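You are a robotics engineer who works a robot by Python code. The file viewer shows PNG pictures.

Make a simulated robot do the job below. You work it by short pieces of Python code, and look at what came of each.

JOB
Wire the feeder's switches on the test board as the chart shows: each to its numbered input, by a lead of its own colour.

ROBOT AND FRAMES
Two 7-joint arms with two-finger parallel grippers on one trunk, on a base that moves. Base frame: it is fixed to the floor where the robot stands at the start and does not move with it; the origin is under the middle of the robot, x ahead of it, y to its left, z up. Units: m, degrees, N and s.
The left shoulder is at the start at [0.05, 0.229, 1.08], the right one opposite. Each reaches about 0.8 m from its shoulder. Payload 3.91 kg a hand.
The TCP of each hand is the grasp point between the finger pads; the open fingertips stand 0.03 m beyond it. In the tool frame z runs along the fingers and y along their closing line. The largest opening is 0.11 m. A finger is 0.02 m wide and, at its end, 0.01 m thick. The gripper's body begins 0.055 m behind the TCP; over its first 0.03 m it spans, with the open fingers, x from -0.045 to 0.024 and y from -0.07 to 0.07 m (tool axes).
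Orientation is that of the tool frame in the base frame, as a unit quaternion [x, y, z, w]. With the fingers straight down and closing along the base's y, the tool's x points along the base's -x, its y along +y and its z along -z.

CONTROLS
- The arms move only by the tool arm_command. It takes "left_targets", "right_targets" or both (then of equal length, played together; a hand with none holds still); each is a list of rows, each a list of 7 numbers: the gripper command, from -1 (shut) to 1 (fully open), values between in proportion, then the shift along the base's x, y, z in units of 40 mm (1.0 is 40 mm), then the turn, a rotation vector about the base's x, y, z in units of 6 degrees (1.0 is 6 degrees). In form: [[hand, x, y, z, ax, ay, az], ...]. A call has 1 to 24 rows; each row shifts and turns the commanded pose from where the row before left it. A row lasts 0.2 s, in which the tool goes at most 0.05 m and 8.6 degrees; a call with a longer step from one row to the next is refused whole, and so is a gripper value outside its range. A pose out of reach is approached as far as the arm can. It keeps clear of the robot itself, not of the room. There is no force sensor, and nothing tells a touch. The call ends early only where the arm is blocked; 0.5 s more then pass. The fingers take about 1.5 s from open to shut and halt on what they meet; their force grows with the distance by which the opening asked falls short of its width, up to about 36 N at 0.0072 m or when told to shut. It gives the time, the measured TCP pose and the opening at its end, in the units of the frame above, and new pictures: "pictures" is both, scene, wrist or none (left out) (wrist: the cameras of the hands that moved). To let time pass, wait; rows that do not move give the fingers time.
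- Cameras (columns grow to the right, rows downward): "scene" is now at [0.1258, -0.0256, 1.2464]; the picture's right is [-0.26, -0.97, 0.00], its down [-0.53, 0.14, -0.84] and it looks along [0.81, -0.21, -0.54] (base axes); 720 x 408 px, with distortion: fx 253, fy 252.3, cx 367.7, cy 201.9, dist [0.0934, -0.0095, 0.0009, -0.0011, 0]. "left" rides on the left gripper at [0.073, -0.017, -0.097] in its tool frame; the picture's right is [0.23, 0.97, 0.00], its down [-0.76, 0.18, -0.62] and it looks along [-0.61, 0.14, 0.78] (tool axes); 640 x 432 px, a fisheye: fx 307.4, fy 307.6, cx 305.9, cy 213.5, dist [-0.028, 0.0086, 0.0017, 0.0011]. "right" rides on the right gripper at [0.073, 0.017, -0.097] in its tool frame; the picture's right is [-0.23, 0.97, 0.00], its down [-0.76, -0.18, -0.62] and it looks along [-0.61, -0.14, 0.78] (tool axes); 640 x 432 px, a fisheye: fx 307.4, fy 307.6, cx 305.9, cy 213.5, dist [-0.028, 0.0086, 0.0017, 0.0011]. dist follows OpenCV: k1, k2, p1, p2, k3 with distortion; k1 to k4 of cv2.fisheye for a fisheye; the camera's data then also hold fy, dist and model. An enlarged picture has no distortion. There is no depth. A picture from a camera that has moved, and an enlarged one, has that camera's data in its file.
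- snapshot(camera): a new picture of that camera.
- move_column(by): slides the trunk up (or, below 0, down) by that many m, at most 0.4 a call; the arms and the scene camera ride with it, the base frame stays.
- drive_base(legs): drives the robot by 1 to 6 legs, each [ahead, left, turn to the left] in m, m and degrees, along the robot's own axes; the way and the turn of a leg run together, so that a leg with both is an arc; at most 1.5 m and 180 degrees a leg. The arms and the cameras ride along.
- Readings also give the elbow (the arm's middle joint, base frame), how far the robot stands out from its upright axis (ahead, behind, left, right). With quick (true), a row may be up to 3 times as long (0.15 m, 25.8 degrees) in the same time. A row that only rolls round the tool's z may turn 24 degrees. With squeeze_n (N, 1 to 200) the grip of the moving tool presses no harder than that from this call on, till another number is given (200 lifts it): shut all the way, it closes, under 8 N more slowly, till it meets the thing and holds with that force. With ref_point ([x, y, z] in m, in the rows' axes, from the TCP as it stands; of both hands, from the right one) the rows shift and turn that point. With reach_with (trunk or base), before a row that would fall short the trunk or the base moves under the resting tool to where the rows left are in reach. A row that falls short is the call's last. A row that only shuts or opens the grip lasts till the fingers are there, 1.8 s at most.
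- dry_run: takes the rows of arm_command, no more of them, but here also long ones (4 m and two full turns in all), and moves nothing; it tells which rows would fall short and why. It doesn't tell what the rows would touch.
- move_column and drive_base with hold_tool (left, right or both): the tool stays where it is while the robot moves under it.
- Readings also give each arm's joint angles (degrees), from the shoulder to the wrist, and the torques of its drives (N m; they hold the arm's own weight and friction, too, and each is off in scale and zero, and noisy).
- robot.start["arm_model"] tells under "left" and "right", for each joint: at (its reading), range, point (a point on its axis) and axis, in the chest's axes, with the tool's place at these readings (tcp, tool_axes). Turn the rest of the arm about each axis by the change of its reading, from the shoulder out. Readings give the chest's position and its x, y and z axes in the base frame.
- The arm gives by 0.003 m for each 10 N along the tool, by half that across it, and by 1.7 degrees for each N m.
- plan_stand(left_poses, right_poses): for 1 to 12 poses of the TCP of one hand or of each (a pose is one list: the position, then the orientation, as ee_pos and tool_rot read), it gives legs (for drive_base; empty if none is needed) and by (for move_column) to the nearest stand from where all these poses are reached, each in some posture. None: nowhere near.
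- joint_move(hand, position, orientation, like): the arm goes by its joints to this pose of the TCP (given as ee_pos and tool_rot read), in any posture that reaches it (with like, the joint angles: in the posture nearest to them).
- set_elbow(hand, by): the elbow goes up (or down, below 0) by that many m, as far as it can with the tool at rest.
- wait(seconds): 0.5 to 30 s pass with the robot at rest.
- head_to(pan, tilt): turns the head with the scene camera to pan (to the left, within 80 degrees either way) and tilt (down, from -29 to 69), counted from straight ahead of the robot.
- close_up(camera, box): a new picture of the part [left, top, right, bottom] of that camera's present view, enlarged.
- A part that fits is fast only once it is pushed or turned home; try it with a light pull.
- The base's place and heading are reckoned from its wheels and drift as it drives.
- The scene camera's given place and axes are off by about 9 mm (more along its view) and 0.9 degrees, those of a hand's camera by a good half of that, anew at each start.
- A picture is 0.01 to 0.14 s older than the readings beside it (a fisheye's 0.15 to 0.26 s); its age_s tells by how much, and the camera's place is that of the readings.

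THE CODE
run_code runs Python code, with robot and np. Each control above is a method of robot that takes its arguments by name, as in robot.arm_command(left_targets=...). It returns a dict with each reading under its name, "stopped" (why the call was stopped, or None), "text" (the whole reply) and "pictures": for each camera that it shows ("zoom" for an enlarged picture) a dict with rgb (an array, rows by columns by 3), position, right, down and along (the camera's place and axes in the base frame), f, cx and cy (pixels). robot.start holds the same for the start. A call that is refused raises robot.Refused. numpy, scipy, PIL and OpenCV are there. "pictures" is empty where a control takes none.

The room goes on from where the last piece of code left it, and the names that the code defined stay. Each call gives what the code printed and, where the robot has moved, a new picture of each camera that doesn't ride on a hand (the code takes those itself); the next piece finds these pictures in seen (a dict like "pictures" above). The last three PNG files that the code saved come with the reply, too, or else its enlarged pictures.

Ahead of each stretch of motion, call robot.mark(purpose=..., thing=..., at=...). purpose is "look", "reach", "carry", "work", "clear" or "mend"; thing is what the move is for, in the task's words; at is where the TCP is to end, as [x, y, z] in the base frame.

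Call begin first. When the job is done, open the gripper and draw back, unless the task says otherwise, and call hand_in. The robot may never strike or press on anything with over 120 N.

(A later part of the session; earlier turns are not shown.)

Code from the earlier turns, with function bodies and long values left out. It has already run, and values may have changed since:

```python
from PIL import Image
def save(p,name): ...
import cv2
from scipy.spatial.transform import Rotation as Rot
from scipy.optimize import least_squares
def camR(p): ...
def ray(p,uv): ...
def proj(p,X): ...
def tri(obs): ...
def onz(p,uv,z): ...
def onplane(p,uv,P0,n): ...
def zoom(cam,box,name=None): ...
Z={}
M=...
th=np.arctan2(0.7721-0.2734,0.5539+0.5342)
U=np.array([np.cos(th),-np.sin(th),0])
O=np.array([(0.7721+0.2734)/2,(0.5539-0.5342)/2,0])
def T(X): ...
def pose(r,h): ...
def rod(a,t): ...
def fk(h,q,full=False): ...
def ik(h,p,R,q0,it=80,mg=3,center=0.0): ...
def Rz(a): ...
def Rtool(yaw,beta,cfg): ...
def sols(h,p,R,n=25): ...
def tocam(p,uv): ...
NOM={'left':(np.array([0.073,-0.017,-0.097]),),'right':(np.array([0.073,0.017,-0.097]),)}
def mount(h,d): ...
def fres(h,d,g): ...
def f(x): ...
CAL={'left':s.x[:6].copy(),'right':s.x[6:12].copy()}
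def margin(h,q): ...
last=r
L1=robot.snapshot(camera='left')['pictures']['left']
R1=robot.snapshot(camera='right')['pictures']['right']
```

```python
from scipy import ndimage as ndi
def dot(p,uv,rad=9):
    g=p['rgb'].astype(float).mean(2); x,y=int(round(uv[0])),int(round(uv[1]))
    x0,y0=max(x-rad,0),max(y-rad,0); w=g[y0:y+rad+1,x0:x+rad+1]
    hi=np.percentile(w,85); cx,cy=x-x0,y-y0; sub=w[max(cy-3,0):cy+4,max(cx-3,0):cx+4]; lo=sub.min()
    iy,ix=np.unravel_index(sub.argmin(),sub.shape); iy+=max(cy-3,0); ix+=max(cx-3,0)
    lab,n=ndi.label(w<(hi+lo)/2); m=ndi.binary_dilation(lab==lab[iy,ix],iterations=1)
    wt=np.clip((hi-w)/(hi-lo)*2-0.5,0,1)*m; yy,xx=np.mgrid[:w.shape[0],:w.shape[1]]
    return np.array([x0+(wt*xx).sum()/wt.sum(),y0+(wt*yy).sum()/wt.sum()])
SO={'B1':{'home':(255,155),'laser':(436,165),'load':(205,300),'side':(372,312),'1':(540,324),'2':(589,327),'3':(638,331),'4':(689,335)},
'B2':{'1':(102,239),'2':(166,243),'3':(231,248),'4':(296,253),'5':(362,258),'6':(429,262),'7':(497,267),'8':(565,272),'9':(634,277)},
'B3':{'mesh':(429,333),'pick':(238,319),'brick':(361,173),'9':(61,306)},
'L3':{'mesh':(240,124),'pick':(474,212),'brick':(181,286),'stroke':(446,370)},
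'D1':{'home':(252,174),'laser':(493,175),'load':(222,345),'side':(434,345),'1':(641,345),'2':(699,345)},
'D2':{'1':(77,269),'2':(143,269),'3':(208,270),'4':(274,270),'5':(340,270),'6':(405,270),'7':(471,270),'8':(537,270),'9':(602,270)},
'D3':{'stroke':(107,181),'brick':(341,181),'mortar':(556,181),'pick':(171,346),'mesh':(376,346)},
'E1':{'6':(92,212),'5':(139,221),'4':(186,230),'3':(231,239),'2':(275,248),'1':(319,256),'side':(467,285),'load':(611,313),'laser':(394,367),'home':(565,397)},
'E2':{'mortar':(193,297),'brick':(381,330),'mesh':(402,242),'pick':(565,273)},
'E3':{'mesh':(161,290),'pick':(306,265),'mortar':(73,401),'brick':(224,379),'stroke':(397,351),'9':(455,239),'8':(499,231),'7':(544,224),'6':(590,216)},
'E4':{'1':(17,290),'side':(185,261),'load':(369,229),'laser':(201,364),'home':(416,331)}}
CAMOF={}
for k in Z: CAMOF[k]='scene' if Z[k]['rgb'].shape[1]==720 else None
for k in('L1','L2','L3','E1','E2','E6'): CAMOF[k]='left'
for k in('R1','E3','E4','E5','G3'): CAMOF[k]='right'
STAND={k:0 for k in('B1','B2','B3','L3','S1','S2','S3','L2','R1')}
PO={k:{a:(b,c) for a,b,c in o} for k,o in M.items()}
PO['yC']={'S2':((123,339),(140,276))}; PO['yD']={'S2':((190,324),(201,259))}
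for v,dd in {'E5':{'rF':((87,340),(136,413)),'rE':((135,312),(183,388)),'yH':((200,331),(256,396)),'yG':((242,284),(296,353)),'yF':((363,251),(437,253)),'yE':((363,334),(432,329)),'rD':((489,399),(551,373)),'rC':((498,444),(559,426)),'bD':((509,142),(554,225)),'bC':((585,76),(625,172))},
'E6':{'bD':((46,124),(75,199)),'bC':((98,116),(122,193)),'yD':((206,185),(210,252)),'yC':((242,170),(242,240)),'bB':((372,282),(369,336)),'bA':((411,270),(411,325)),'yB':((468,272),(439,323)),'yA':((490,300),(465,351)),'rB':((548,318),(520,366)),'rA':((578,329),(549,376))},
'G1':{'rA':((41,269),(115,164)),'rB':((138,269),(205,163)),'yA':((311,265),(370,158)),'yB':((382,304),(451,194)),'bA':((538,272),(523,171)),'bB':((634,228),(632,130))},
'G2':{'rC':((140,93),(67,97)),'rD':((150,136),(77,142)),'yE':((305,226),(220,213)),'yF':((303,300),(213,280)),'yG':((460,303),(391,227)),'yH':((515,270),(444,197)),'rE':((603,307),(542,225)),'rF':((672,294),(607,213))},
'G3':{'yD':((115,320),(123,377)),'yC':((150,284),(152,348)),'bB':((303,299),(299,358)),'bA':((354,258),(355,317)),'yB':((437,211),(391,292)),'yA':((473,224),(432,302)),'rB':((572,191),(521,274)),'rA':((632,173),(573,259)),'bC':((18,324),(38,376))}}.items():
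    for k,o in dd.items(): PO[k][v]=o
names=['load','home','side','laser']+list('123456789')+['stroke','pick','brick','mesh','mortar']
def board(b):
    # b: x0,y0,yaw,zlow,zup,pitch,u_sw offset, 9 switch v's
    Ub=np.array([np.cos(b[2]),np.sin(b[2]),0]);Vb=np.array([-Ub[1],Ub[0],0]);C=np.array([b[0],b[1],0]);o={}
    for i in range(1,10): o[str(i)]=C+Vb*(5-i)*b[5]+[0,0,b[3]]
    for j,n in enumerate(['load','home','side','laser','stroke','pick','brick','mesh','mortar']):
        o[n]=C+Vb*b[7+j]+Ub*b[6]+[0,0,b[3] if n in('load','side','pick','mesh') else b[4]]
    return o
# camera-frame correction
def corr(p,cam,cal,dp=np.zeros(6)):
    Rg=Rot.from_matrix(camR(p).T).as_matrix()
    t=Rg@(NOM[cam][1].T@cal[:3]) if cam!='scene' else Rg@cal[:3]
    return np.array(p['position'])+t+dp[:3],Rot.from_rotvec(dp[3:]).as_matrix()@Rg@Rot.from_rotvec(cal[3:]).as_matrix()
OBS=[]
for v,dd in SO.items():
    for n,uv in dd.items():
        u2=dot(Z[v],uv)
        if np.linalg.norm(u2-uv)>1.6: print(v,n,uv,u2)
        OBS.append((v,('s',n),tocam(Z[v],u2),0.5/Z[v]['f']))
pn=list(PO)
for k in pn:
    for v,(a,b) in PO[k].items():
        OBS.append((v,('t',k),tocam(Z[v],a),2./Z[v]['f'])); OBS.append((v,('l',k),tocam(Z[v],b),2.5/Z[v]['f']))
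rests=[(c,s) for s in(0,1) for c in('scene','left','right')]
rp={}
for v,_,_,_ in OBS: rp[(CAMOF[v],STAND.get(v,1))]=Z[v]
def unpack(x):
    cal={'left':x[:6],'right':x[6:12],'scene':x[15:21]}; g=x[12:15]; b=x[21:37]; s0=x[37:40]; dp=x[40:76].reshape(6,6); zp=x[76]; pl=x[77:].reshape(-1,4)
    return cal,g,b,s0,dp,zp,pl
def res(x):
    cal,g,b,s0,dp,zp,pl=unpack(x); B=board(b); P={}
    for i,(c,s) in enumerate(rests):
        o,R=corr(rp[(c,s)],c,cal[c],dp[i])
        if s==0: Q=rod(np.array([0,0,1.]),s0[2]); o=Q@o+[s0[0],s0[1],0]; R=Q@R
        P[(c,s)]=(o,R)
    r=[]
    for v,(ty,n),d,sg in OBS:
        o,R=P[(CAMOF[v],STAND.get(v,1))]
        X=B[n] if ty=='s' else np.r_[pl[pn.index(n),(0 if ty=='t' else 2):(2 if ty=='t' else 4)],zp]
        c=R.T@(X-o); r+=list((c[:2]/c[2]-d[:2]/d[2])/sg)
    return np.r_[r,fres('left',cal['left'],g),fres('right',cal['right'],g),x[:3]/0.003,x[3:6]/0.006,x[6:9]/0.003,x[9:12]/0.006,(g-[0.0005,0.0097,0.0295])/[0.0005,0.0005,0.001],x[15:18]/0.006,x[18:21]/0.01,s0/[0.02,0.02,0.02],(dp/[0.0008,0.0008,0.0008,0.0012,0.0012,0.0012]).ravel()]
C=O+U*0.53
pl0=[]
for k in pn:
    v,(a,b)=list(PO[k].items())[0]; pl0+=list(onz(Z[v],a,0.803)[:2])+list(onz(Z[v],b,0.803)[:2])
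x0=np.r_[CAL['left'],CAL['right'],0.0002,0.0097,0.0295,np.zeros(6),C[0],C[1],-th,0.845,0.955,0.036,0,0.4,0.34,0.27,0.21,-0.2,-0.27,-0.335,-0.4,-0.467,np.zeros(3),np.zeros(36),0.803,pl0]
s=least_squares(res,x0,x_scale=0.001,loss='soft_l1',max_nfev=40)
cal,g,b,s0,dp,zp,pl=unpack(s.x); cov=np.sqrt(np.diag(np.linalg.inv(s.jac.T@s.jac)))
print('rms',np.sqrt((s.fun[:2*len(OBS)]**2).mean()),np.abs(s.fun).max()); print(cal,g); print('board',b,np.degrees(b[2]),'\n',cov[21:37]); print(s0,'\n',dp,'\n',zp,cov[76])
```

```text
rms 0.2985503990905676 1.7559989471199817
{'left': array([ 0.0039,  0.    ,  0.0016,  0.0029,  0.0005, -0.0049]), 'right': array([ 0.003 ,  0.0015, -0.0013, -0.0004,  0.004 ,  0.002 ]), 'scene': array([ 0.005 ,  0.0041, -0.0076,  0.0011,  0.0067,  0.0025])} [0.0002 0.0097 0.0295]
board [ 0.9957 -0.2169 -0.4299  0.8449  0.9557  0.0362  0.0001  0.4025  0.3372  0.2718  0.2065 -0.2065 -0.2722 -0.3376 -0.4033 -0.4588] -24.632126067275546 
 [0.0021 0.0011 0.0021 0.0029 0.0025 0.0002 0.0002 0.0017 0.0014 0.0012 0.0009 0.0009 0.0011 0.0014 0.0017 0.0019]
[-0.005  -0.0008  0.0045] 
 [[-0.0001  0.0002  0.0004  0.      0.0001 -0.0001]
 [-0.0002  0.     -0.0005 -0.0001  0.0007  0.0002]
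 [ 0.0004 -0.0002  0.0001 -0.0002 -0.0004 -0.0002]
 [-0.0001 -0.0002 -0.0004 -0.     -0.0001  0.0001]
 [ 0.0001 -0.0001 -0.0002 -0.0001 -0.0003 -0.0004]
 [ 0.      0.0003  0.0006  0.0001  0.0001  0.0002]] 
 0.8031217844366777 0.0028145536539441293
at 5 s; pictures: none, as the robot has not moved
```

```python
BA0=s.x.copy(); CAL={k:v.copy() for k,v in cal.items()}; BRD=b.copy(); FG=g.copy()
WO=np.array([b[0],b[1],0.]); WR=Rz(np.degrees(b[2]))
def toW(X): return (np.array(X)-WO)@WR
def toB(X): return WR@np.array(X)+WO
SOCK={k:toW(v) for k,v in board(b).items()}
PLUG={}
for i,k in enumerate(pn):
    t=toW(np.r_[pl[i,:2],zp]); l=toW(np.r_[pl[i,2:],zp]); d=t-l; L=np.linalg.norm(d); d/=L
    PLUG[k]=((t+l)/2-d*0.006,np.degrees(np.arctan2(d[1],d[0]))%360); print(k,PLUG[k][0],round(PLUG[k][1],1),round(L,4))
print(SOCK); print('chest',toW(last['chest position']))
def poseW(r,h): p,R=pose(r,h); return toW(p),WR.T@R
CMD={}
for h,pp in(('left',L1),('right',R1)):
    p,R=poseW(last,h); p2=toW(pp['position'])-R@NOM[h][0]; print(h,p,p2,'\n',R); CMD[h]=[(p+p2)/2,R]
GRIP={'left':1.0,'right':1.0}
def gcmd(w): return float(np.clip(2*w/0.11-1,-1,1))
def GPt(beta,h=0.0068):
    b_=np.radians(beta); c,s_=np.cos(b_),np.sin(b_)
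    a=-0.0097*c+0.0295*s_+h*(c/s_-s_/c)/2; vv=-0.0097*s_-0.0295*c+h
    return np.array([a*c+vv*s_,0,a*s_-vv*c])
print(GPt(40))
def mkrows(h,poses,grips):
    p,R=CMD[h]; rows=[]
    for (p2,R2),g_ in zip(poses,grips):
        rows.append([float(g_)]+[float(x) for x in WR@(p2-p)/0.04]+[float(x) for x in np.degrees(WR@Rot.from_matrix(R2@R.T).as_rotvec())/6]); p,R=p2,R2
    return rows
def steps(rows):
    a=np.array(rows); return round(np.linalg.norm(a[:,1:4],axis=1).max()*0.04,4),round(np.linalg.norm(a[:,4:],axis=1).max()*6,2)
def trap(t,a=0.,b=1.,r=0.2):
    x=np.clip((np.asarray(t,float)-a)/(b-a),0,1); v=1/(1-r)
    return np.where(x<r,v*x*x/(2*r),np.where(x>1-r,1-v*(1-x)**2/(2*r),v*(x-r/2)))
def bez(P,s_):
    P=[np.array(p,float) for p in P]; tt=np.linspace(0,1,400)[:,None]; Q=[p[None]+0*tt for p in P]
    while len(Q)>1: Q=[(1-tt)*a+tt*b_ for a,b_ in zip(Q[:-1],Q[1:])]
    Q=Q[0]; L=np.r_[0,np.cumsum(np.linalg.norm(np.diff(Q,axis=0),axis=1))]; L/=L[-1]
    return np.c_[[np.interp(s_,L,Q[:,i]) for i in range(3)]].T
def yawbeta(R):
    y=R[:,1]; d=np.cross(y,[0,0,1.]); d=-d if (d@R[:,0]+d@R[:,2])<0 else d
    yaw=np.degrees(np.arctan2(d[1],d[0])); d/=np.linalg.norm(d); return yaw,np.degrees(np.arctan2(R[:,2]@d,-R[2,2]))
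def curve(h,ctrl,yaw0,yaw1,beta1,n,yw=(0,1),bw=(0,1),pw=(0,1),r=0.2,Rend=None):
    p0,R0_=CMD[h]; y0,b0=yawbeta(R0_); y0+=360*round((yaw0-y0)/360); t=np.arange(1,n+1)/n
    P=bez([p0]+list(ctrl),trap(t,*pw,r=r)); ys=y0+(yaw1-y0)*trap(t,*yw,r=0.12); bs=b0+(beta1-b0)*trap(t,*bw)
    e0=Rot.from_matrix(Rtool(y0,b0,2).T@R0_).as_rotvec(); e1=np.zeros(3) if Rend is None else Rot.from_matrix(Rtool(yaw1,beta1,2).T@Rend).as_rotvec()
    return [(P[i],Rtool(ys[i],bs[i],2)@Rot.from_rotvec(e0*(1-t[i])+e1*t[i]).as_matrix()) for i in range(n)]
LAST={'r':last}; LOG=[]
def check(h,poses,show=3):
    r=LAST['r']; q=np.array(r[h+'_joint angles']); c=np.array(r['chest position']); A=np.array(r['chest axes']); A=Rz(np.degrees(np.arctan2(-abs(A[0][1]),A[0][0])))
    for i,(p,R) in enumerate(poses):
        q,e=ik(h,A.T@(toB(p)-c),A.T@WR@R,q,mg=0.5,center=3)
        if i%show==show-1 or i==len(poses)-1 or e>1e-3: print(i,p.round(3),q.round(0),'elb',toW(A@fk(h,q,True)[2][3]+c).round(2),'ERR %.4f'%e if e>1e-3 else '')
def dry(h,poses,grips=None):
    rows=mkrows(h,poses,[GRIP[h]]*len(poses) if grips is None else grips); print('steps',steps(rows),len(rows)); print(robot.dry_run(**{h+'_targets':rows})['text'])
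def go(h,poses,grips=None,**kw):
    if grips is None: grips=[GRIP[h]]*len(poses)
    rows=mkrows(h,poses,grips); st_=steps(rows)
    if st_[0]>0.0495 or st_[1]>8.55: kw['quick']=True
    r=robot.arm_command(**{h+'_targets':rows},**kw); CMD[h]=[poses[-1][0].copy(),poses[-1][1].copy()]; GRIP[h]=grips[-1]; LAST['r']=r
    p,R=poseW(r,h); LOG.append((h,CMD[h][0].copy(),CMD[h][1].copy(),r))
    print('t',r['clock'],'stop',r['stopped'],'cmd',CMD[h][0],'err mm',((p-CMD[h][0])*1000).round(1),'deg',np.degrees(Rot.from_matrix(R@CMD[h][1].T).as_rotvec()).round(2),'w',r[h+'_gripper_width'],'q',np.round(r[h+'_joint angles']).astype(int),'elb',toW(r[h+'_elbow']).round(2),'cz',r['chest position'][2])
    if r['stopped']: print(r['text'])
    return r
def tcp_for(c,yaw,beta=40): R=Rtool(yaw,beta,2); return np.array(c)-R@GPt(beta),R
h='right'; c,yw=PLUG['yG']; pg,Rg=tcp_for(c,yw); pre=pg+[0,0,0.05]
ps=curve(h,[CMD[h][0]+[0.03,-0.06,-0.15],pre+[0,0,0.1],pre],180,yw,40,13,bw=(0.15,0.95),yw=(0.1,0.9))
check(h,ps,2); dry(h,ps)
```

```text
rA [-0.4308  0.4582  0.8031] 176.8 0.0496
rB [-0.4308  0.4143  0.8031] 177.0 0.0498
yA [-0.4289  0.3365  0.8031] 175.9 0.0505
yB [-0.4462  0.2925  0.8031] 168.1 0.0503
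bA [-0.434   0.2499  0.8031] 206.7 0.0522
bB [-0.4135  0.2067  0.8031] 197.5 0.0506
bC [-0.4637 -0.0905  0.8031] 204.0 0.0512
bD [-0.4473 -0.1386  0.8031] 206.4 0.0506
rC [-0.3109 -0.1621  0.8031] 273.4 0.0492
rD [-0.3446 -0.1626  0.8031] 275.3 0.0487
yE [-0.3972 -0.2426  0.8031] 261.3 0.0498
yF [-0.4388 -0.2275  0.8031] 256.8 0.0498
yG [-0.4196 -0.3327  0.8031] 204.7 0.05
yH [-0.4007 -0.3733  0.8031] 204.9 0.0507
rE [-0.4197 -0.4201  0.8031] 190.6 0.0499
rF [-0.4124 -0.4638  0.8031] 190.1 0.05
yC [-0.4601  0.0413  0.8031] 190.9 0.051
yD [-0.442   0.0085  0.8031] 192.6 0.0513
{'1': array([-0.    ,  0.145 ,  0.8449]), '2': array([0.    , 0.1087, 0.8449]), '3': array([0.    , 0.0725, 0.8449]), '4': array([0.    , 0.0362, 0.8449]), '5': array([0.    , 0.    , 0.8449]), '6': array([ 0.    , -0.0362,  0.8449]), '7': array([-0.    , -0.0725,  0.8449]), '8': array([-0.    , -0.1087,  0.8449]), '9': array([ 0.    , -0.145 ,  0.8449]), 'load': array([0.0001, 0.4025, 0.8449]), 'home': array([0.0001, 0.3372, 0.9557]), 'side': array([0.0001, 0.2718, 0.8449]), 'laser': array([0.0001, 0.2065, 0.9557]), 'stroke': array([ 0.0001, -0.2065,  0.9557]), 'pick': array([ 0.0001, -0.2722,  0.8449]), 'brick': array([ 0.0001, -0.3376,  0.9557]), 'mesh': array([ 0.0001, -0.4033,  0.8449]), 'mortar': array([ 0.0001, -0.4588,  0.9557])}
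chest [-0.7137 -0.0108  1.1405]
left [-0.3153  0.1119  1.2561] [-0.314   0.1118  1.2562] 
 [[-1.     -0.0026  0.    ]
 [-0.0026  1.      0.    ]
 [ 0.      0.     -1.    ]]
right [-0.3456 -0.2078  1.223 ] [-0.3451 -0.2088  1.224 ] 
 [[-1.     -0.0026 -0.0015]
 [-0.0026  1.     -0.0024]
 [ 0.0015 -0.0024 -1.    ]]
[-0.0044  0.      0.0251]
1 [-0.341 -0.219  1.198] [ 130.   48.  -94.  104.  -56.  108. -120.] elb [-0.49 -0.46  1.28] 
3 [-0.341 -0.246  1.133] [ 125.   54.  -98.  110.  -60.  105. -128.] elb [-0.5  -0.48  1.25] 
5 [-0.354 -0.275  1.067] [ 118.   58. -103.  112.  -63.  106. -136.] elb [-0.5  -0.49  1.22] 
7 [-0.376 -0.301  1.002] [ 109.   61. -107.  114.  -67.  106. -143.] elb [-0.5  -0.5   1.19] 
9 [-0.398 -0.321  0.936] [ 100.   61. -111.  114.  -74.  106. -149.] elb [-0.5  -0.5   1.16] 
11 [-0.408 -0.327  0.882] [  91.   57. -113.  110.  -78.  105. -152.] elb [-0.48 -0.49  1.14] 
12 [-0.408 -0.327  0.875] [  90.   57. -112.  109.  -79.  104. -152.] elb [-0.48 -0.49  1.13] 
steps (np.float64(0.0365), np.float64(5.5)) 13
every row is in reach
at 5 s; pictures: scene
```

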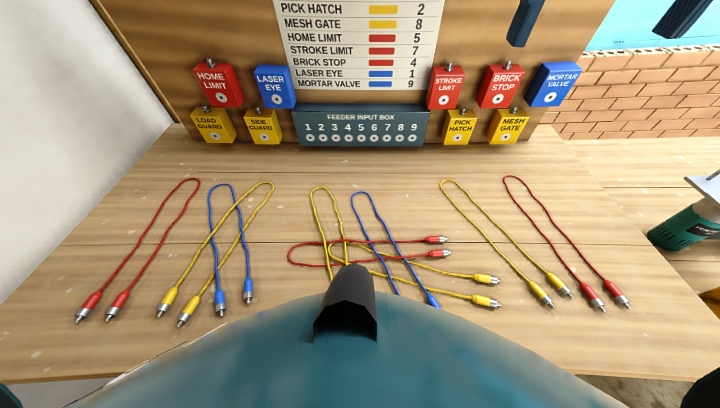

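```python
pre=pg+[0,0,0.035]
ps=curve(h,[CMD[h][0]+[0.03,-0.06,-0.15],pre+[0,0,0.1],pre],180,yw,40,13,bw=(0.15,0.95),yw=(0.1,0.9))
robot.mark(purpose='reach',thing='first plug of the yellow lead for MESH GATE',at=list(toB(pg)))
r=go(h,ps,[gcmd(0.032)]*len(ps))
VW=[]
def snap(cam):
    p=robot.snapshot(camera=cam)['pictures'][cam]; p['cam']=cam; return p
def campose(p,cam=None):
    cam=cam or p['cam']; o,R=corr(p,cam,CAL[cam]); return toW(o),WR.T@R
def pj(p,X,pose_=None):
    o,R=pose_ or campose(p); q=dict(p); q['position']=o; q['right'],q['down'],q['along']=R.T; return proj(q,X)
def rayW(p,uv,pose_=None):
    o,R=pose_ or campose(p); return o,tocam(p,uv)@R.T
def zoomat(cam,pts,pad=0.0,name=None,minw=None,base=None):
    base=base or snap(cam); uv=np.atleast_2d(pj(base,pts)); c=(uv.min(0)+uv.max(0))/2; hw=(uv.max(0)-uv.min(0))/2+pad
    if cam!='scene': hw[:]=hw.max()
    H,W_=base['rgb'].shape[:2]; box=[max(c[0]-hw[0],0),max(c[1]-hw[1],0),min(c[0]+hw[0],W_),min(c[1]+hw[1],H)]
    p=zoom(cam,box,name); p['cam']=cam; return p
b0=snap('right'); save(b0,'a.png')
z1=zoomat('right',[PLUG['yG'][0],PLUG['yH'][0]],45,'b.png',base=b0)
z2=zoomat('right',[PLUG['yG'][0]+0.006*Rz(yw)[:,0]],53,'c.png',base=b0); print(z1['f'],z2['f'],pj(z2,PLUG['yG'][0]))
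```

```text
t 7.9 stop None cmd [-0.408  -0.3274  0.8602] err mm [ 0.1  1.4 -0.6] deg [ 0.14  0.05 -0.03] w 0.0319 q [  91   56 -116  108  -79  101 -153] elb [-0.47 -0.48  1.13] cz 1.138
1140.5 1783.9 [331.6026 383.8062]
at 8 s; pictures: scene, a.png, b.png, c.png
```

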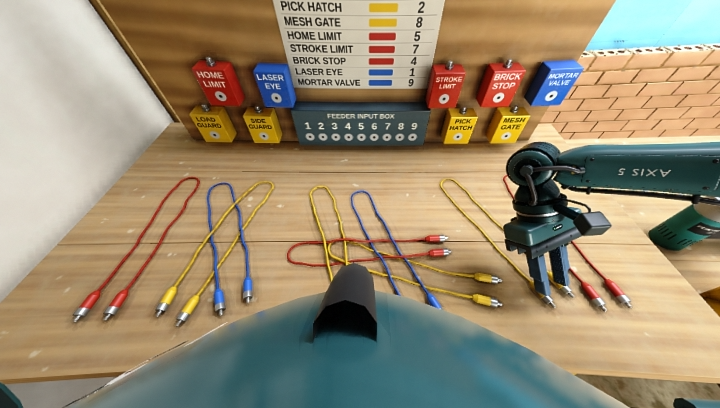

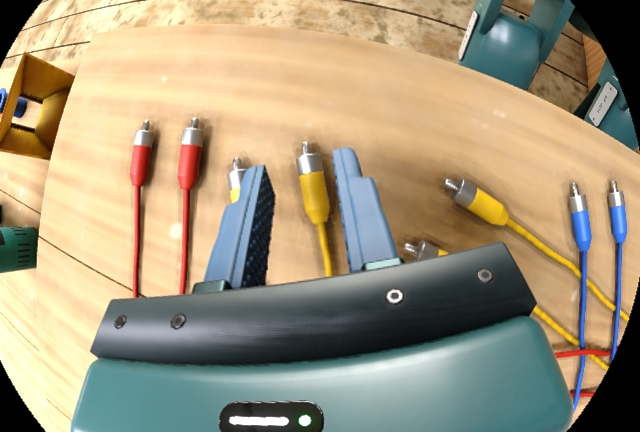

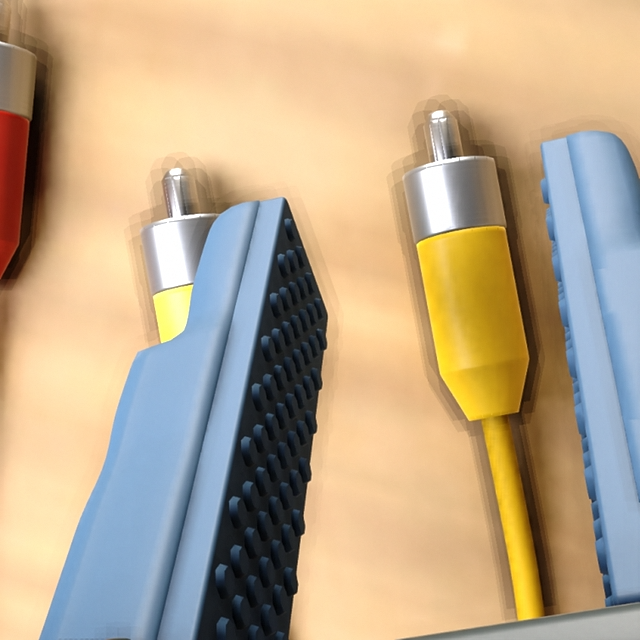

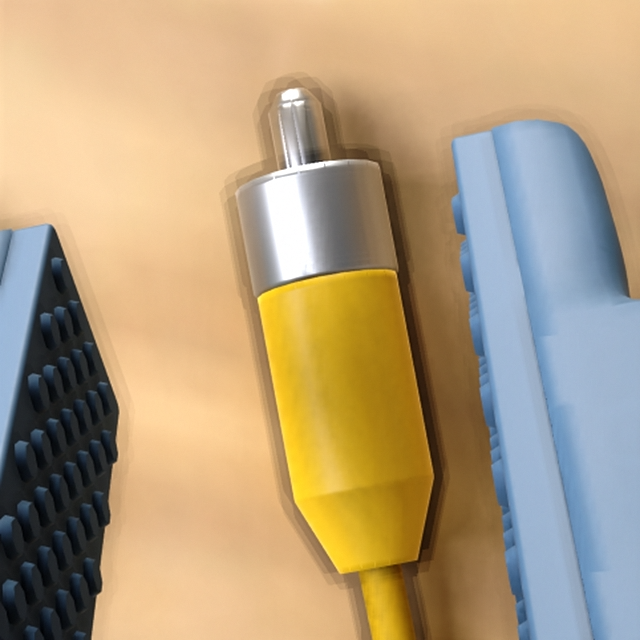

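```python
PM=dict(r=0.008,rc=0.0081,s1=0.010,s2=0.020,s3=0.042,s4=0.050,rt=0.0045,rp=0.002,sg=0.031)
def dirv(yaw,pit=0): y,p_=np.radians(yaw),np.radians(pit); return np.array([np.cos(y)*np.cos(p_),np.sin(y)*np.cos(p_),np.sin(p_)])
def contour(c,d,o,pm,parts):
    A=lambda s_: c+d*(pm['sg']-s_)
    w=o-c; w=w-(w@d)*d; D=np.linalg.norm(w); e1=w/D; e2=np.cross(d,e1); P=[];Tn=[];tag=[]
    def side(sa,sb,ra,rb,n,nm):
        for sgn in(-1,1):
            for t in np.linspace(0.08,0.92,n):
                s_=sa+(sb-sa)*t; r=ra+(rb-ra)*t; k=(rb-ra)/(sb-sa)
                cs=np.clip((r-k*((o-A(s_))@d))/D,-1,1); rad=cs*e1+sgn*np.sqrt(1-cs*cs)*e2
                P.append(A(s_)+r*rad); Tn.append(-d+k*rad); tag.append(nm)
    def arc(s_,r,n,nm,lim=60):
        for f in np.radians(np.linspace(-lim,lim,n)):
            P.append(A(s_)+r*(np.cos(f)*e1+np.sin(f)*e2)); Tn.append(-np.sin(f)*e1+np.cos(f)*e2); tag.append(nm)
    if 'body' in parts: side(pm['s2'],pm['s3'],pm['r'],pm['r'],16,'body')
    if 'collar' in parts: side(pm['s1'],pm['s2'],pm['rc'],pm['rc'],9,'collar')
    if 'cone' in parts: side(pm['s3'],pm['s4'],pm['r'],pm['rt'],5,'cone')
    if 'pin' in parts: side(0.002,pm['s1']-0.003,pm['rp'],pm['rp'],6,'pin')
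    if 'mid' in parts: arc(pm['s2'],pm['rc'],13,'mid')
    if 'front' in parts: arc(pm['s1'],pm['rc'],13,'front')
    if 'tail' in parts: arc(pm['s4'],pm['rt'],5,'tail')
    return np.array(P),np.array(Tn),tag
def pin_(p,X,ps_):
    o,R=ps_; c=(np.asarray(X)-o)@R; return c[...,:2]/c[...,2:]*p['f']+[p['cx'],p['cy']]
def edges(p,uv,nr,R_,sm=1.0):
    im=p.setdefault('fl',p['rgb'].astype(np.float32)); t=np.arange(-R_-4,R_+4.01,0.5); tg=np.c_[-nr[:,1],nr[:,0]]
    prof=0
    for k in(-1.5,0,1.5):
        xy=uv[:,None]+t[None,:,None]*nr[:,None]+k*tg[:,None]
        prof=prof+cv2.remap(im,xy[...,0].astype(np.float32),xy[...,1].astype(np.float32),cv2.INTER_LINEAR,borderMode=cv2.BORDER_REPLICATE)/3
    g=ndi.gaussian_filter1d(prof,2*sm,axis=1,order=1)*2; mag=np.linalg.norm(g,axis=2)
    ch=prof/(prof.sum(2,keepdims=True)+25); gc=np.linalg.norm(ndi.gaussian_filter1d(ch,3*sm,axis=1,order=1)*2,axis=2)
    sc=(gc*600+0.15*mag)*np.exp(-0.5*(t/(R_*0.9))**2); sc[:,:8]=0; sc[:,-8:]=0; off=[];st=[]
    for i in range(len(uv)):
        j=sc[i].argmax(); a,b_=prof[i,max(j-7,0):j-4].mean(0),prof[i,j+5:j+8].mean(0); dv=b_-a
        gg=np.clip(g[i,j-4:j+5]@dv,0,None)**2
        off.append((gg@t[j-4:j+5])/(gg.sum()+1e-9)); st.append(sc[i,j])
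    H,W_=im.shape[:2]; ins=(uv[:,0]>3)&(uv[:,0]<W_-4)&(uv[:,1]>3)&(uv[:,1]<H-4)
    return np.array(off),np.array(st)*ins
def fitmodel(p,ps_,fun,x0,sig,radii=(14,8,4,3),minst=3):
    x=np.array(x0,float); sig=np.array(sig,float)
    for R_ in radii:
        P,Tn,tag=fun(x); uv=pin_(p,P,ps_); tg=pin_(p,P+1e-4*Tn,ps_)-uv; tg/=np.linalg.norm(tg,axis=1)[:,None]; nr=np.c_[-tg[:,1],tg[:,0]]
        off,st_=edges(p,uv,nr,R_); ok=st_>minst; tar=uv+nr*off[:,None]
        def f(y):
            e=((pin_(p,fun(x0+y*sig)[0],ps_)-tar)*nr).sum(1)[ok]; k=max(R_/5,0.6)
            return np.r_[np.sign(e)*np.sqrt(np.log1p((e/k)**2))*k/0.6,y]
        s_=least_squares(f,(x-x0)/sig,method='lm'); x=x0+s_.x*sig
    e=((pin_(p,fun(x)[0],ps_)-tar)*nr).sum(1)
    return x,dict(uv=pin_(p,fun(x)[0],ps_),tar=tar,ok=ok,e=e,nr=nr,tag=tag,inl=float(((np.abs(e)<1)&ok).mean()),med=float(np.median(np.abs(e[ok]))))
def overlay(p,infos,name,extra=()):
    im=np.ascontiguousarray(p['rgb'].copy())
    for I in infos:
        for u,e,ok in zip(I['uv'],I['e'],I['ok']): cv2.circle(im,tuple(int(round(v*16)) for v in u),22,(0,255,0) if ok and abs(e)<1 else (255,0,255),-1,cv2.LINE_AA,4)
    for u in extra: cv2.drawMarker(im,tuple(int(round(v)) for v in u),(0,255,255),cv2.MARKER_CROSS,9,1)
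    Image.fromarray(im).save(name)
ALL=('body','collar','cone','pin','mid','front','tail')
ps2=campose(z2); keys=['r','rc','s1','s3','s4','rt','rp']
def fun(x):
    pm=dict(PM); pm.update({k:v for k,v in zip(keys,x[3:])}); return contour(np.array([x[0],x[1],zp]),dirv(x[2]),ps2[0],pm,ALL)
x,I=fitmodel(z2,ps2,fun,np.r_[c[:2],yw,[PM[k] for k in keys]],[0.003,0.003,3]+[0.0005]*7,radii=(25,18,10,6,4,3))
print(x[:3],dict(zip(keys,(x[3:]*1000).round(2))),I['inl'],I['med']); overlay(z2,[I],'a.png')
o,d=rayW(z2,(291,88)); X=o+d*(zp-o[2])/d[2]; print('tip s',PM['sg']-(X-np.r_[x[:2],zp])@dirv(x[2]),o)
sb=snap('scene'); zs=zoom('scene',[495,135,635,315],'b.png'); zs['cam']='scene'
```

```text
[ -0.4191  -0.3311 204.9453] {'r': np.float64(7.24), 'rc': np.float64(7.55), 's1': np.float64(8.82), 's3': np.float64(41.11), 's4': np.float64(49.13), 'rt': np.float64(4.01), 'rp': np.float64(1.82)} 1.0 0.06404891302804257
tip s -0.0008878045005046159 [-0.4103 -0.3084  0.9844]
at 8 s; pictures: a.png, b.png
```

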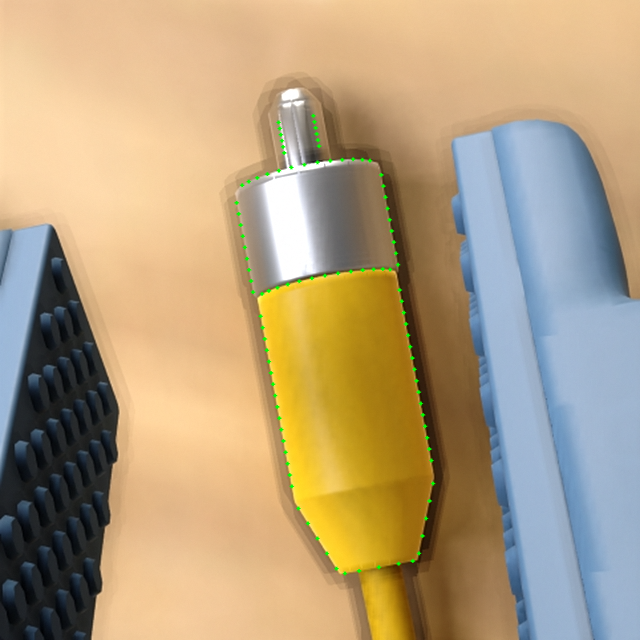

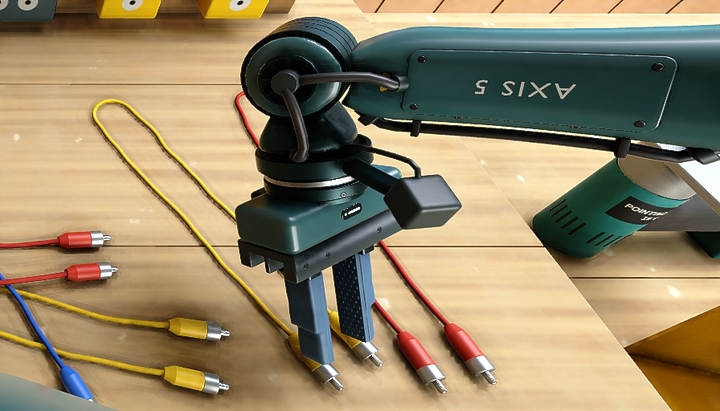

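```python
PM=dict(r=0.00724,rc=0.00755,s1=0.0097,s2=0.02088,s3=0.04199,s4=0.05001,rt=0.00401,rp=0.00182,sg=0.031)
for k in Z: Z[k]['cam']=CAMOF.get(k)
def fitplug(p,c,yaw,pit=0,ps_=None,sig=(0.004,0.004,0.004,4,0.5),parts=('body','collar','cone','mid','front','tail'),radii=None):
    ps_=ps_ or campose(p); k=p['f']/np.linalg.norm(np.array(c)-ps_[0])/1000
    radii=radii or [max(int(round(r_*k)),m_) for r_,m_ in((2.5,5),(1.6,4),(0.9,3),(0.5,3),(0.3,2))]
    return fitmodel(p,ps_,lambda x:contour(x[:3],dirv(x[3],x[4]),ps_[0],PM,parts),np.r_[c,yaw,pit],sig,radii=radii)
# generic adjustment: views keyed by rest id
VIEWS={}; OB=[]
def addview(key,p): VIEWS.setdefault(key,dict(position=p['position'],right=p['right'],down=p['down'],along=p['along'],cam=p['cam'])); return key
for v,(ty,n),d,sg in OBS:
    if ty=='s': OB.append((addview((CAMOF[v],STAND.get(v,1)),Z[v]),n,d,max(sg,0.0003),None))
def viewpose(key,x):
    cal,g,b,s0,dp,zp,pl=unpack(x); o,R=corr(rp[key],key[0],cal[key[0]],dp[rests.index(key)])
    if key[1]==0: Q=rod(np.array([0,0,1.]),s0[2]); o=Q@o+[s0[0],s0[1],0]; R=Q@R
    return toW(o),WR.T@R
def addplug(key,p,k,ps_,name=None):
    x,I=fitplug(p,*PLUG[k],ps_=ps_,sig=(0.003,0.003,0.003,2,0.2)); c_=(x[:3]-ps_[0])@ps_[1]; D=np.linalg.norm(c_)
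    if I['inl']>0.75: OB.append((addview(key,p),name or k,c_/D,0.0004 if D>0.35 else 0.0003,D if D<0.25 else None))
    return x,I
for k in pn:
    for v in PO[k]:
        key=(CAMOF[v],STAND.get(v,1)); x,I=addplug(key,Z[v],k,viewpose(key,BA0)); print(k,v,round(I['inl'],2),end='; ')
print()
for k in('yG','rE','rF','yF','bC','bD'):
    z_=zoomat('right',[PLUG[k][0]+0.006*dirv(PLUG[k][1])],53,base=b0); x,I=addplug(('right',2),z_,k,campose(z_)); print(k,x,PLUG[k],I['inl'],I['med'])
SN=['load','home','side','laser','stroke','pick','brick','mesh','mortar']
def boardW(b):
    Ub=np.array([np.cos(b[2]),np.sin(b[2]),0]);Vb=np.array([-Ub[1],Ub[0],0]);C=np.array([b[0],b[1],0]);o={}
    for i in range(1,10): o[str(i)]=C+Vb*(5-i)*b[5]+[0,0,b[3]]
    for j,n in enumerate(SN): o[n]=C+Vb*b[7+j]+Ub*b[6]+[0,0,b[3] if n in('load','side','pick','mesh') else b[4]]
    return o
ST=dict(cal={k:v.copy() for k,v in CAL.items()},g=FG.copy(),b=np.r_[0,0,0,BRD[3:]],s0=s0.copy(),zp=zp,k=1.0,kr=1.0,dp={},pt={k:PLUG[k][0][:2].copy() for k in PLUG})
def adjust(verbose=True):
    vk=list(VIEWS); pk=sorted({o[1] for o in OB if o[1] not in SOCK})
    x0=np.r_[ST['cal']['left'],ST['cal']['right'],ST['cal']['scene'],ST['g'],ST['b'],ST['s0'],ST['zp'],ST['k'],ST['kr'],np.concatenate([ST['dp'].get(k,np.zeros(6)) for k in vk]),np.concatenate([ST['pt'][k] for k in pk])]
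    n0=43; n1=n0+6*len(vk); vi=np.array([vk.index(o[0]) for o in OB]); dd=np.array([o[2] for o in OB]); sg=np.array([o[3] for o in OB])
    hasD=np.array([o[4] is not None for o in OB]); DD=np.array([o[4] or 1 for o in OB]); iss=np.array([o[1] in SOCK for o in OB])
    e1=np.cross(dd,[0,1,0.]); e1/=np.linalg.norm(e1,axis=1)[:,None]; e2=np.cross(dd,e1)
    Rg=Rot.from_matrix(np.array([camR(VIEWS[k]).T for k in vk])).as_matrix(); Pg=np.array([VIEWS[k]['position'] for k in vk]); cams=['left','right','scene']; ci=np.array([cams.index(k[0]) for k in vk]); is0=np.array([k[1]==0 for k in vk])
    NM=np.array([NOM['left'][1].T,NOM['right'][1].T,np.eye(3)])
    def res(x):
        cl=x[:18].reshape(3,6); dp=x[n0:n1].reshape(-1,6); pts=boardW(x[21:37]); pts.update({k:np.r_[x[n1+2*i:n1+2*i+2],x[40]] for i,k in enumerate(pk)})
        tc=np.einsum('cij,cj->ci',NM,cl[:,:3]); o=Pg+np.einsum('vij,vj->vi',Rg,tc[ci])+dp[:,:3]; R=Rot.from_rotvec(dp[:,3:]).as_matrix()@Rg@Rot.from_rotvec(cl[:,3:]).as_matrix()[ci]
        Q=rod(np.array([0,0,1.]),x[39]); o[is0]=o[is0]@Q.T+[x[37],x[38],0]; R[is0]=Q@R[is0]; o=(o-WO)@WR; R=WR.T@R
        X=np.array([pts[o_[1]] for o_ in OB]); c=np.einsum('ni,nij->nj',X-o[vi],R[vi]); D=np.linalg.norm(c,axis=1); c/=D[:,None]
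        return np.r_[(c*e1).sum(1)/sg,(c*e2).sum(1)/sg,((D/(DD*np.where(iss,x[42],x[41]))-1)/0.002)[hasD],fres('left',cl[0],x[18:21]),fres('right',cl[1],x[18:21]),(cl/np.array([[.003]*3+[.006]*3]*2+[[.006]*3+[.01]*3])).ravel(),(x[18:21]-[0.0005,0.0097,0.0295])/[0.0005,0.0005,0.001],x[37:40]/0.02,(x[41:43]-1)/0.05,(dp/([0.0008]*3+[0.0013]*3)).ravel()]
    s=least_squares(res,x0,x_scale=0.001,loss='soft_l1',f_scale=2,max_nfev=25); x=s.x; sd=np.sqrt(np.diag(np.linalg.pinv(s.jac.T@s.jac)))
    ST.update(cal={c_:x[6*i:6*i+6] for i,c_ in enumerate(cams)},g=x[18:21],b=x[21:37],s0=x[37:40],zp=x[40],k=x[41],kr=x[42],dp={k:x[n0+6*i:n0+6*i+6] for i,k in enumerate(vk)})
    ST['pt'].update({k:x[n1+2*i:n1+2*i+2] for i,k in enumerate(pk)}); CAL.update(ST['cal']); SOCK.update(boardW(ST['b']))
    if verbose:
        print('rms',np.sqrt((s.fun[:2*len(OB)]**2).mean()).round(2),'max',np.abs(s.fun).max().round(1)); print(ST['cal'],ST['g']); print('board',ST['b'],'\n sd',sd[21:37]); print('zp',ST['zp'],sd[40],'k',x[41:43],sd[41:43])
    return s
s=adjust(); print({k:(v*1000).round(1) for k,v in ST['dp'].items()})
o,R=corr(b0,'right',CAL['right'],ST['dp'][('right',2)]); t,Rc=mount('right',CAL['right']); Rt=WR.T@R@Rc.T; print('true tcp',toW(o)-Rt@t,CMD['right'][0],ST['pt']['yG'])
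```

```text
rA S1 0.93; rA L2 0.99; rA E6 0.89; rA G1 0.81; rA G3 0.87; rB S1 0.97; rB L2 0.97; rB E6 0.9; rB G1 0.8; rB G3 0.87; yA S1 0.89; yA L2 1.0; yA E6 0.9; yA G1 0.89; yA G3 0.88; yB S1 0.9; yB L2 0.93; yB E6 0.9; yB G1 0.89; yB G3 0.88; bA S1 0.86; bA L2 0.96; bA E6 0.9; bA G1 0.97; bA G3 0.81; bB S1 0.98; bB L2 0.96; bB E6 0.9; bB G1 0.97; bB G3 0.88; bC S2 0.95; bC R1 0.96; bC E5 0.91; bC E6 0.85; bC G3 0.88; bD S2 0.82; bD R1 0.95; bD E5 0.92; bD E6 0.84; rC S2 0.95; rC R1 0.92; rC E5 0.97; rC G2 0.93; rD S2 0.89; rD R1 0.82; rD E5 0.89; rD G2 0.8; yE S2 0.88; yE R1 0.88; yE E5 0.95; yE G2 0.91; yF S2 0.95; yF R1 0.98; yF E5 0.96; yF G2 0.92; yG S3 0.95; yG R1 0.97; yG E5 0.88; yG G2 0.84; yH S3 0.88; yH R1 0.98; yH E5 0.89; yH G2 0.78; rE S3 0.93; rE R1 0.96; rE E5 0.88; rE G2 0.81; rF S3 0.96; rF R1 0.9; rF E5 0.87; rF G2 0.81; yC S2 0.97; yC E6 0.89; yC G3 0.88; yD S2 0.81; yD E6 0.89; yD G3 0.88; 
yG [ -0.4199  -0.3314   0.8031 204.9454  -0.009 ] (array([-0.4196, -0.3327,  0.8031]), np.float64(204.73005918099201)) 1.0 0.054827447392994236
rE [ -0.4204  -0.4188   0.8029 189.4349  -0.1107] (array([-0.4197, -0.4201,  0.8031]), np.float64(190.60460463077192)) 0.9120879120879121 0.11533019729278575
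rF [ -0.4134  -0.4633   0.8021 189.6372  -0.0515] (array([-0.4124, -0.4638,  0.8031]), np.float64(190.0940427263277)) 0.9340659340659341 0.17831776725395224
yF [ -0.4385  -0.2263   0.8031 255.9378   0.0512] (array([-0.4388, -0.2275,  0.8031]), np.float64(256.83465911922656)) 0.8681318681318682 0.11828359388552567
bC [ -0.4627  -0.0973   0.8097 206.5811   0.1583] (array([-0.4637, -0.0905,  0.8031]), np.float64(203.99711324634475)) 0.7802197802197802 0.19408138035910527
bD [ -0.4484  -0.1375   0.8044 208.7158  -0.3475] (array([-0.4473, -0.1386,  0.8031]), np.float64(206.35131882706548)) 0.7912087912087912 0.3002163877405752
rms 0.58 max 5.3
{'left': array([ 0.004 , -0.0001,  0.0016,  0.0025,  0.0011, -0.003 ]), 'right': array([ 0.0029,  0.0014, -0.0013,  0.0008,  0.0042,  0.0027]), 'scene': array([ 0.0058,  0.0034, -0.007 ,  0.0001,  0.0055,  0.0035])} [0.0002 0.0097 0.0296]
board [-0.0014  0.0003 -0.0028  0.8458  0.9563  0.0361  0.0001  0.402   0.3365  0.2713  0.2059 -0.2059 -0.2711 -0.3364 -0.4015 -0.4567] 
 sd [0.0013 0.0007 0.0015 0.0017 0.0016 0.0001 0.0002 0.001  0.0008 0.0006 0.0005 0.0005 0.0006 0.0007 0.0009 0.001 ]
zp 0.8035312734846441 0.0015476726009779724 k [0.9949 1.    ] [0.0026 0.05  ]
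{('scene', 0): array([-0.2, -0. , -0.1, -0.3, -0.3, -0.2]), ('left', 0): array([-0.6, -0.1,  0.1,  0.3,  0.4,  0.1]), ('scene', 1): array([ 0. , -0. ,  0.1,  0.4,  0.2,  0.1]), ('left', 1): array([-0.2, -0.1, -0.2,  0.2, -0.1, -0.8]), ('right', 1): array([ 0.3,  0.6, -0. ,  0.9, -0.5, -0.1]), ('right', 0): array([ 0.8,  0.1,  0.3,  0.1, -0.4, -0.3]), ('right', 2): array([-0.1, -0.5, -0.2, -0.2,  0.3,  0.8])}
true tcp [-0.4072 -0.3272  0.8599] [-0.408  -0.3274  0.8602] [-0.42   -0.3319]
at 8 s; pictures: 068_zoom.png, 069_zoom.png, 070_zoom.png
```

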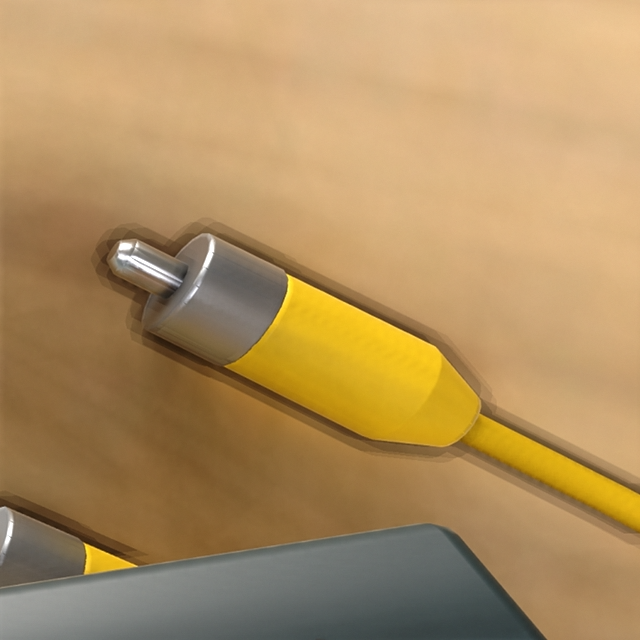

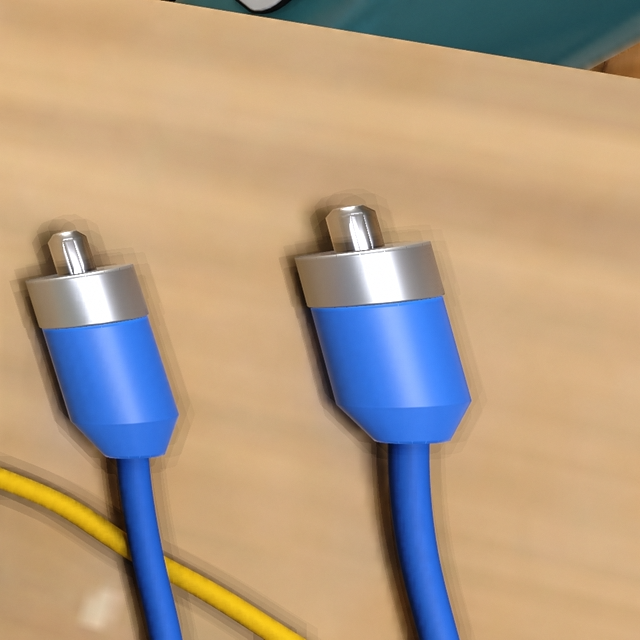

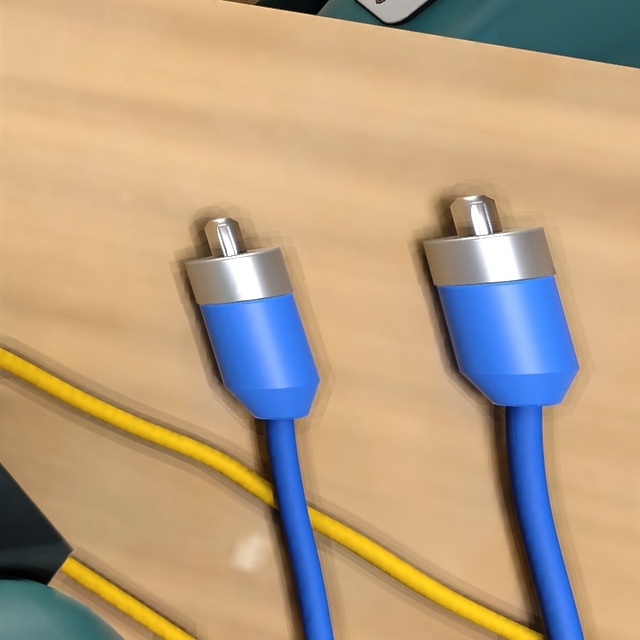

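```python
kk=0.995
PM={k:(v*kk if k!='sg' else v) for k,v in PM.items()}
OB[:]=[(o[0],o[1],o[2],o[3],None if o[4] is None else o[4]*kk) for o in OB]; ST['k']=1.0
def tiny(): Image.new('RGB',(8,8)).save('a.png')
def line(h,p1,R1=None,n=3,r=0.35):
    p0,R0_=CMD[h]; R1=R0_ if R1 is None else R1; rv=Rot.from_matrix(R1@R0_.T).as_rotvec(); s_=trap(np.arange(1,n+1)/n,r=r)
    return [(p0+(np.array(p1)-p0)*t,Rot.from_rotvec(rv*t).as_matrix()@R0_) for t in s_]
H0=0.0063
def tcp_for(c,yaw,beta=40): R=Rtool(yaw,beta,2); return np.array(c)-R@GPt(beta,H0),R
def toolpose(p):
    o,R=campose(p); t,Rc=mount(p['cam'],CAL[p['cam']]); Rt=R@Rc.T; return o-Rt@t,Rt
def intool(p,X): t,Rt=toolpose(p); return (np.asarray(X)-t)@Rt
c=np.array([-0.4200-0.0008,-0.3319-0.0002,0.8035+0.0003]); yw=204.9
pg,Rg=tcp_for(c,yw)
r=go(h,line(h,pg,Rg,3))
b1=snap('right'); z3=zoomat('right',[c+0.008*dirv(yw)],56,base=b1)
x,I=fitplug(z3,c,yw,sig=(0.003,0.003,0.003,2,0.5)); print(x,I['inl'],I['med'],'in tool',intool(z3,x[:3]),GPt(40,H0),toolpose(z3)[0]); overlay(z3,[I],'a.png')
zs=zoomat('scene',[c],22,'b.png')
```

```text
t 8.9 stop None cmd [-0.4093 -0.3268  0.8263] err mm [0.5 1.6 3.1] deg [ 0.04  0.   -0.16] w 0.032 q [  87   54 -118  105  -81   97 -154] elb [-0.46 -0.48  1.12] cz 1.1389
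[ -0.4199  -0.3302   0.8043 204.9364   0.088 ] 0.9560439560439561 0.07204647543991693 in tool [-0.0057 -0.0001  0.0268] [-0.0048  0.      0.0254] [-0.4082 -0.3247  0.8285]
at 9 s; pictures: scene, a.png, b.png
```

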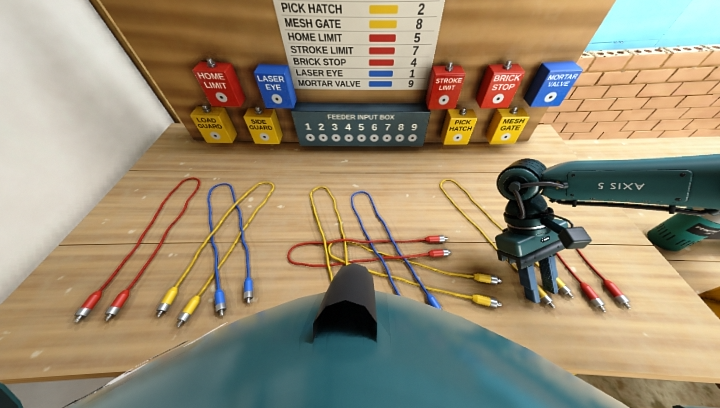

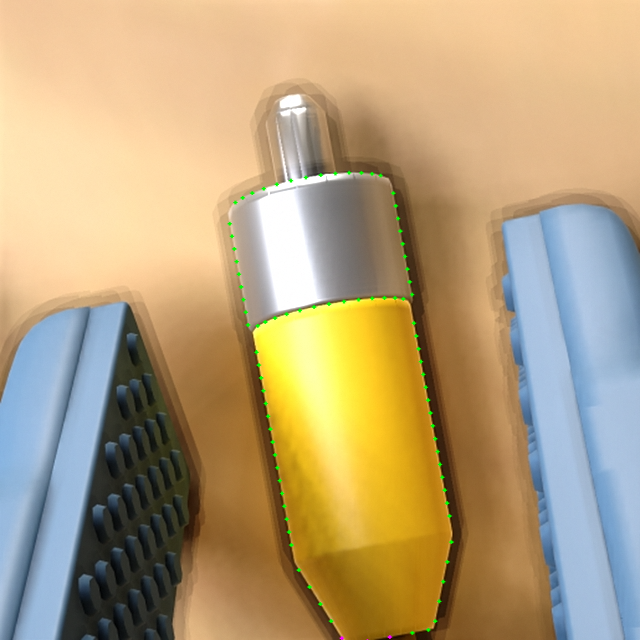

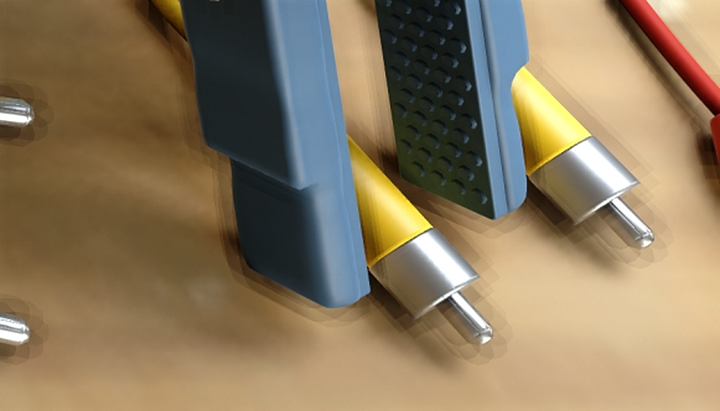

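```python
for l in LOG: print(l[3]['right_joint torques'],l[3]['right_joint angles'],l[3]['chest position'])
z3=zoomat('right',[c+0.008*dirv(yw)],56)
x,I=fitplug(z3,c,yw,sig=(0.003,0.003,0.003,2,0.5)); print(x,I['inl'],I['med'],'in tool',intool(z3,x[:3]),toolpose(z3)[0],z3['age_s'])
lb=snap('left'); print(pj(lb,c))
zl=zoom('left',[40,0,120,20],'a.png'); zl['cam']='left'; print(pj(zl,c))
def fkW(r,h):
    p,R=fk(h,r[h+'_joint angles']); A=Rz(-24.47); return toW(A@p+r['chest position'])
for l in LOG: print(fkW(l[3],'right'),l[1])
```

```text
[11.48, 0.31, 4.05, 0.58, 0.15, 0.37, -0.05] [90.6, 55.8, -115.8, 108.2, -79.1, 101.4, -152.9] [0.3428, 0.0708, 1.138]
[8.65, -0.15, 3.05, 0.59, -0.04, -0.53, -0.03] [87.3, 53.5, -118.0, 105.3, -81.4, 97.1, -153.6] [0.3422, 0.0714, 1.1389]
[ -0.4199  -0.3302   0.8043 204.9383   0.0695] 0.9560439560439561 0.06924949234587859 in tool [-0.0057 -0.0001  0.0268] [-0.4082 -0.3247  0.8285] 0.255
[ 92.2934 -18.8793]
[484.701  434.6179]
[-0.4084 -0.3262  0.8609] [-0.408  -0.3274  0.8602]
[-0.4098 -0.3252  0.8284] [-0.4093 -0.3268  0.8263]
at 9 s; pictures: a.png
```

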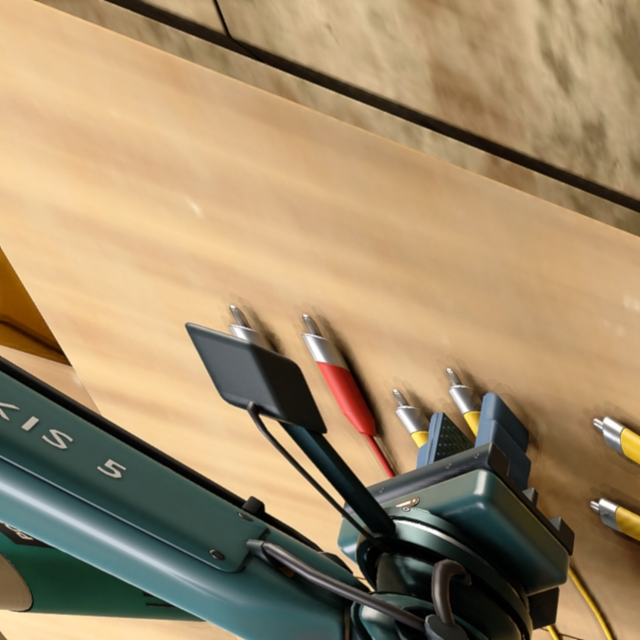

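```python
t,Rt=toolpose(z3); o,R=campose(zs)
for X,uv in(([-0.0097,-0.0162,0.0295],(401,178)),([0.0097,-0.0162,0.0295],(494,218))): print(pj(zs,t+Rt@X),uv)
xs,Is=fitplug(zs,x[:3],yw,sig=(0.003,0.003,0.003,1,0.5)); print(xs,Is['inl'],pj(zs,xs[:3]),pj(zs,x[:3]),zs['f']/np.linalg.norm(x[:3]-o)/1000,pj(zs,x[:3]+[0,0,0.003]))
# finger corners in the hand picture
for X in([0.0097,-0.0162,0.0295],[-0.0097,-0.0162,0.0295],[0.0097,0.0162,0.0295]): print(pj(z3,t+Rt@X))
overlay(zs,[Is],'a.png',[pj(zs,t+Rt@X) for X in([-0.0097,-0.0162,0.0295],[0.0097,-0.0162,0.0295],[0.0097,0.0162,0.0295])])
```

```text
[393.9988 169.9254] (401, 178)
[487.4375 211.8961] (494, 218)
[ -0.4197  -0.3323   0.8029 205.3537   0.2111] 0.5934065934065934 [358.797  201.4984] [352.4697 199.5476] 4.0478920402529335 [359.9388 193.7399]
[130.9358 304.9847]
[194.3712 482.0334]
[498.4789 227.5379]
at 9 s; pictures: a.png
```

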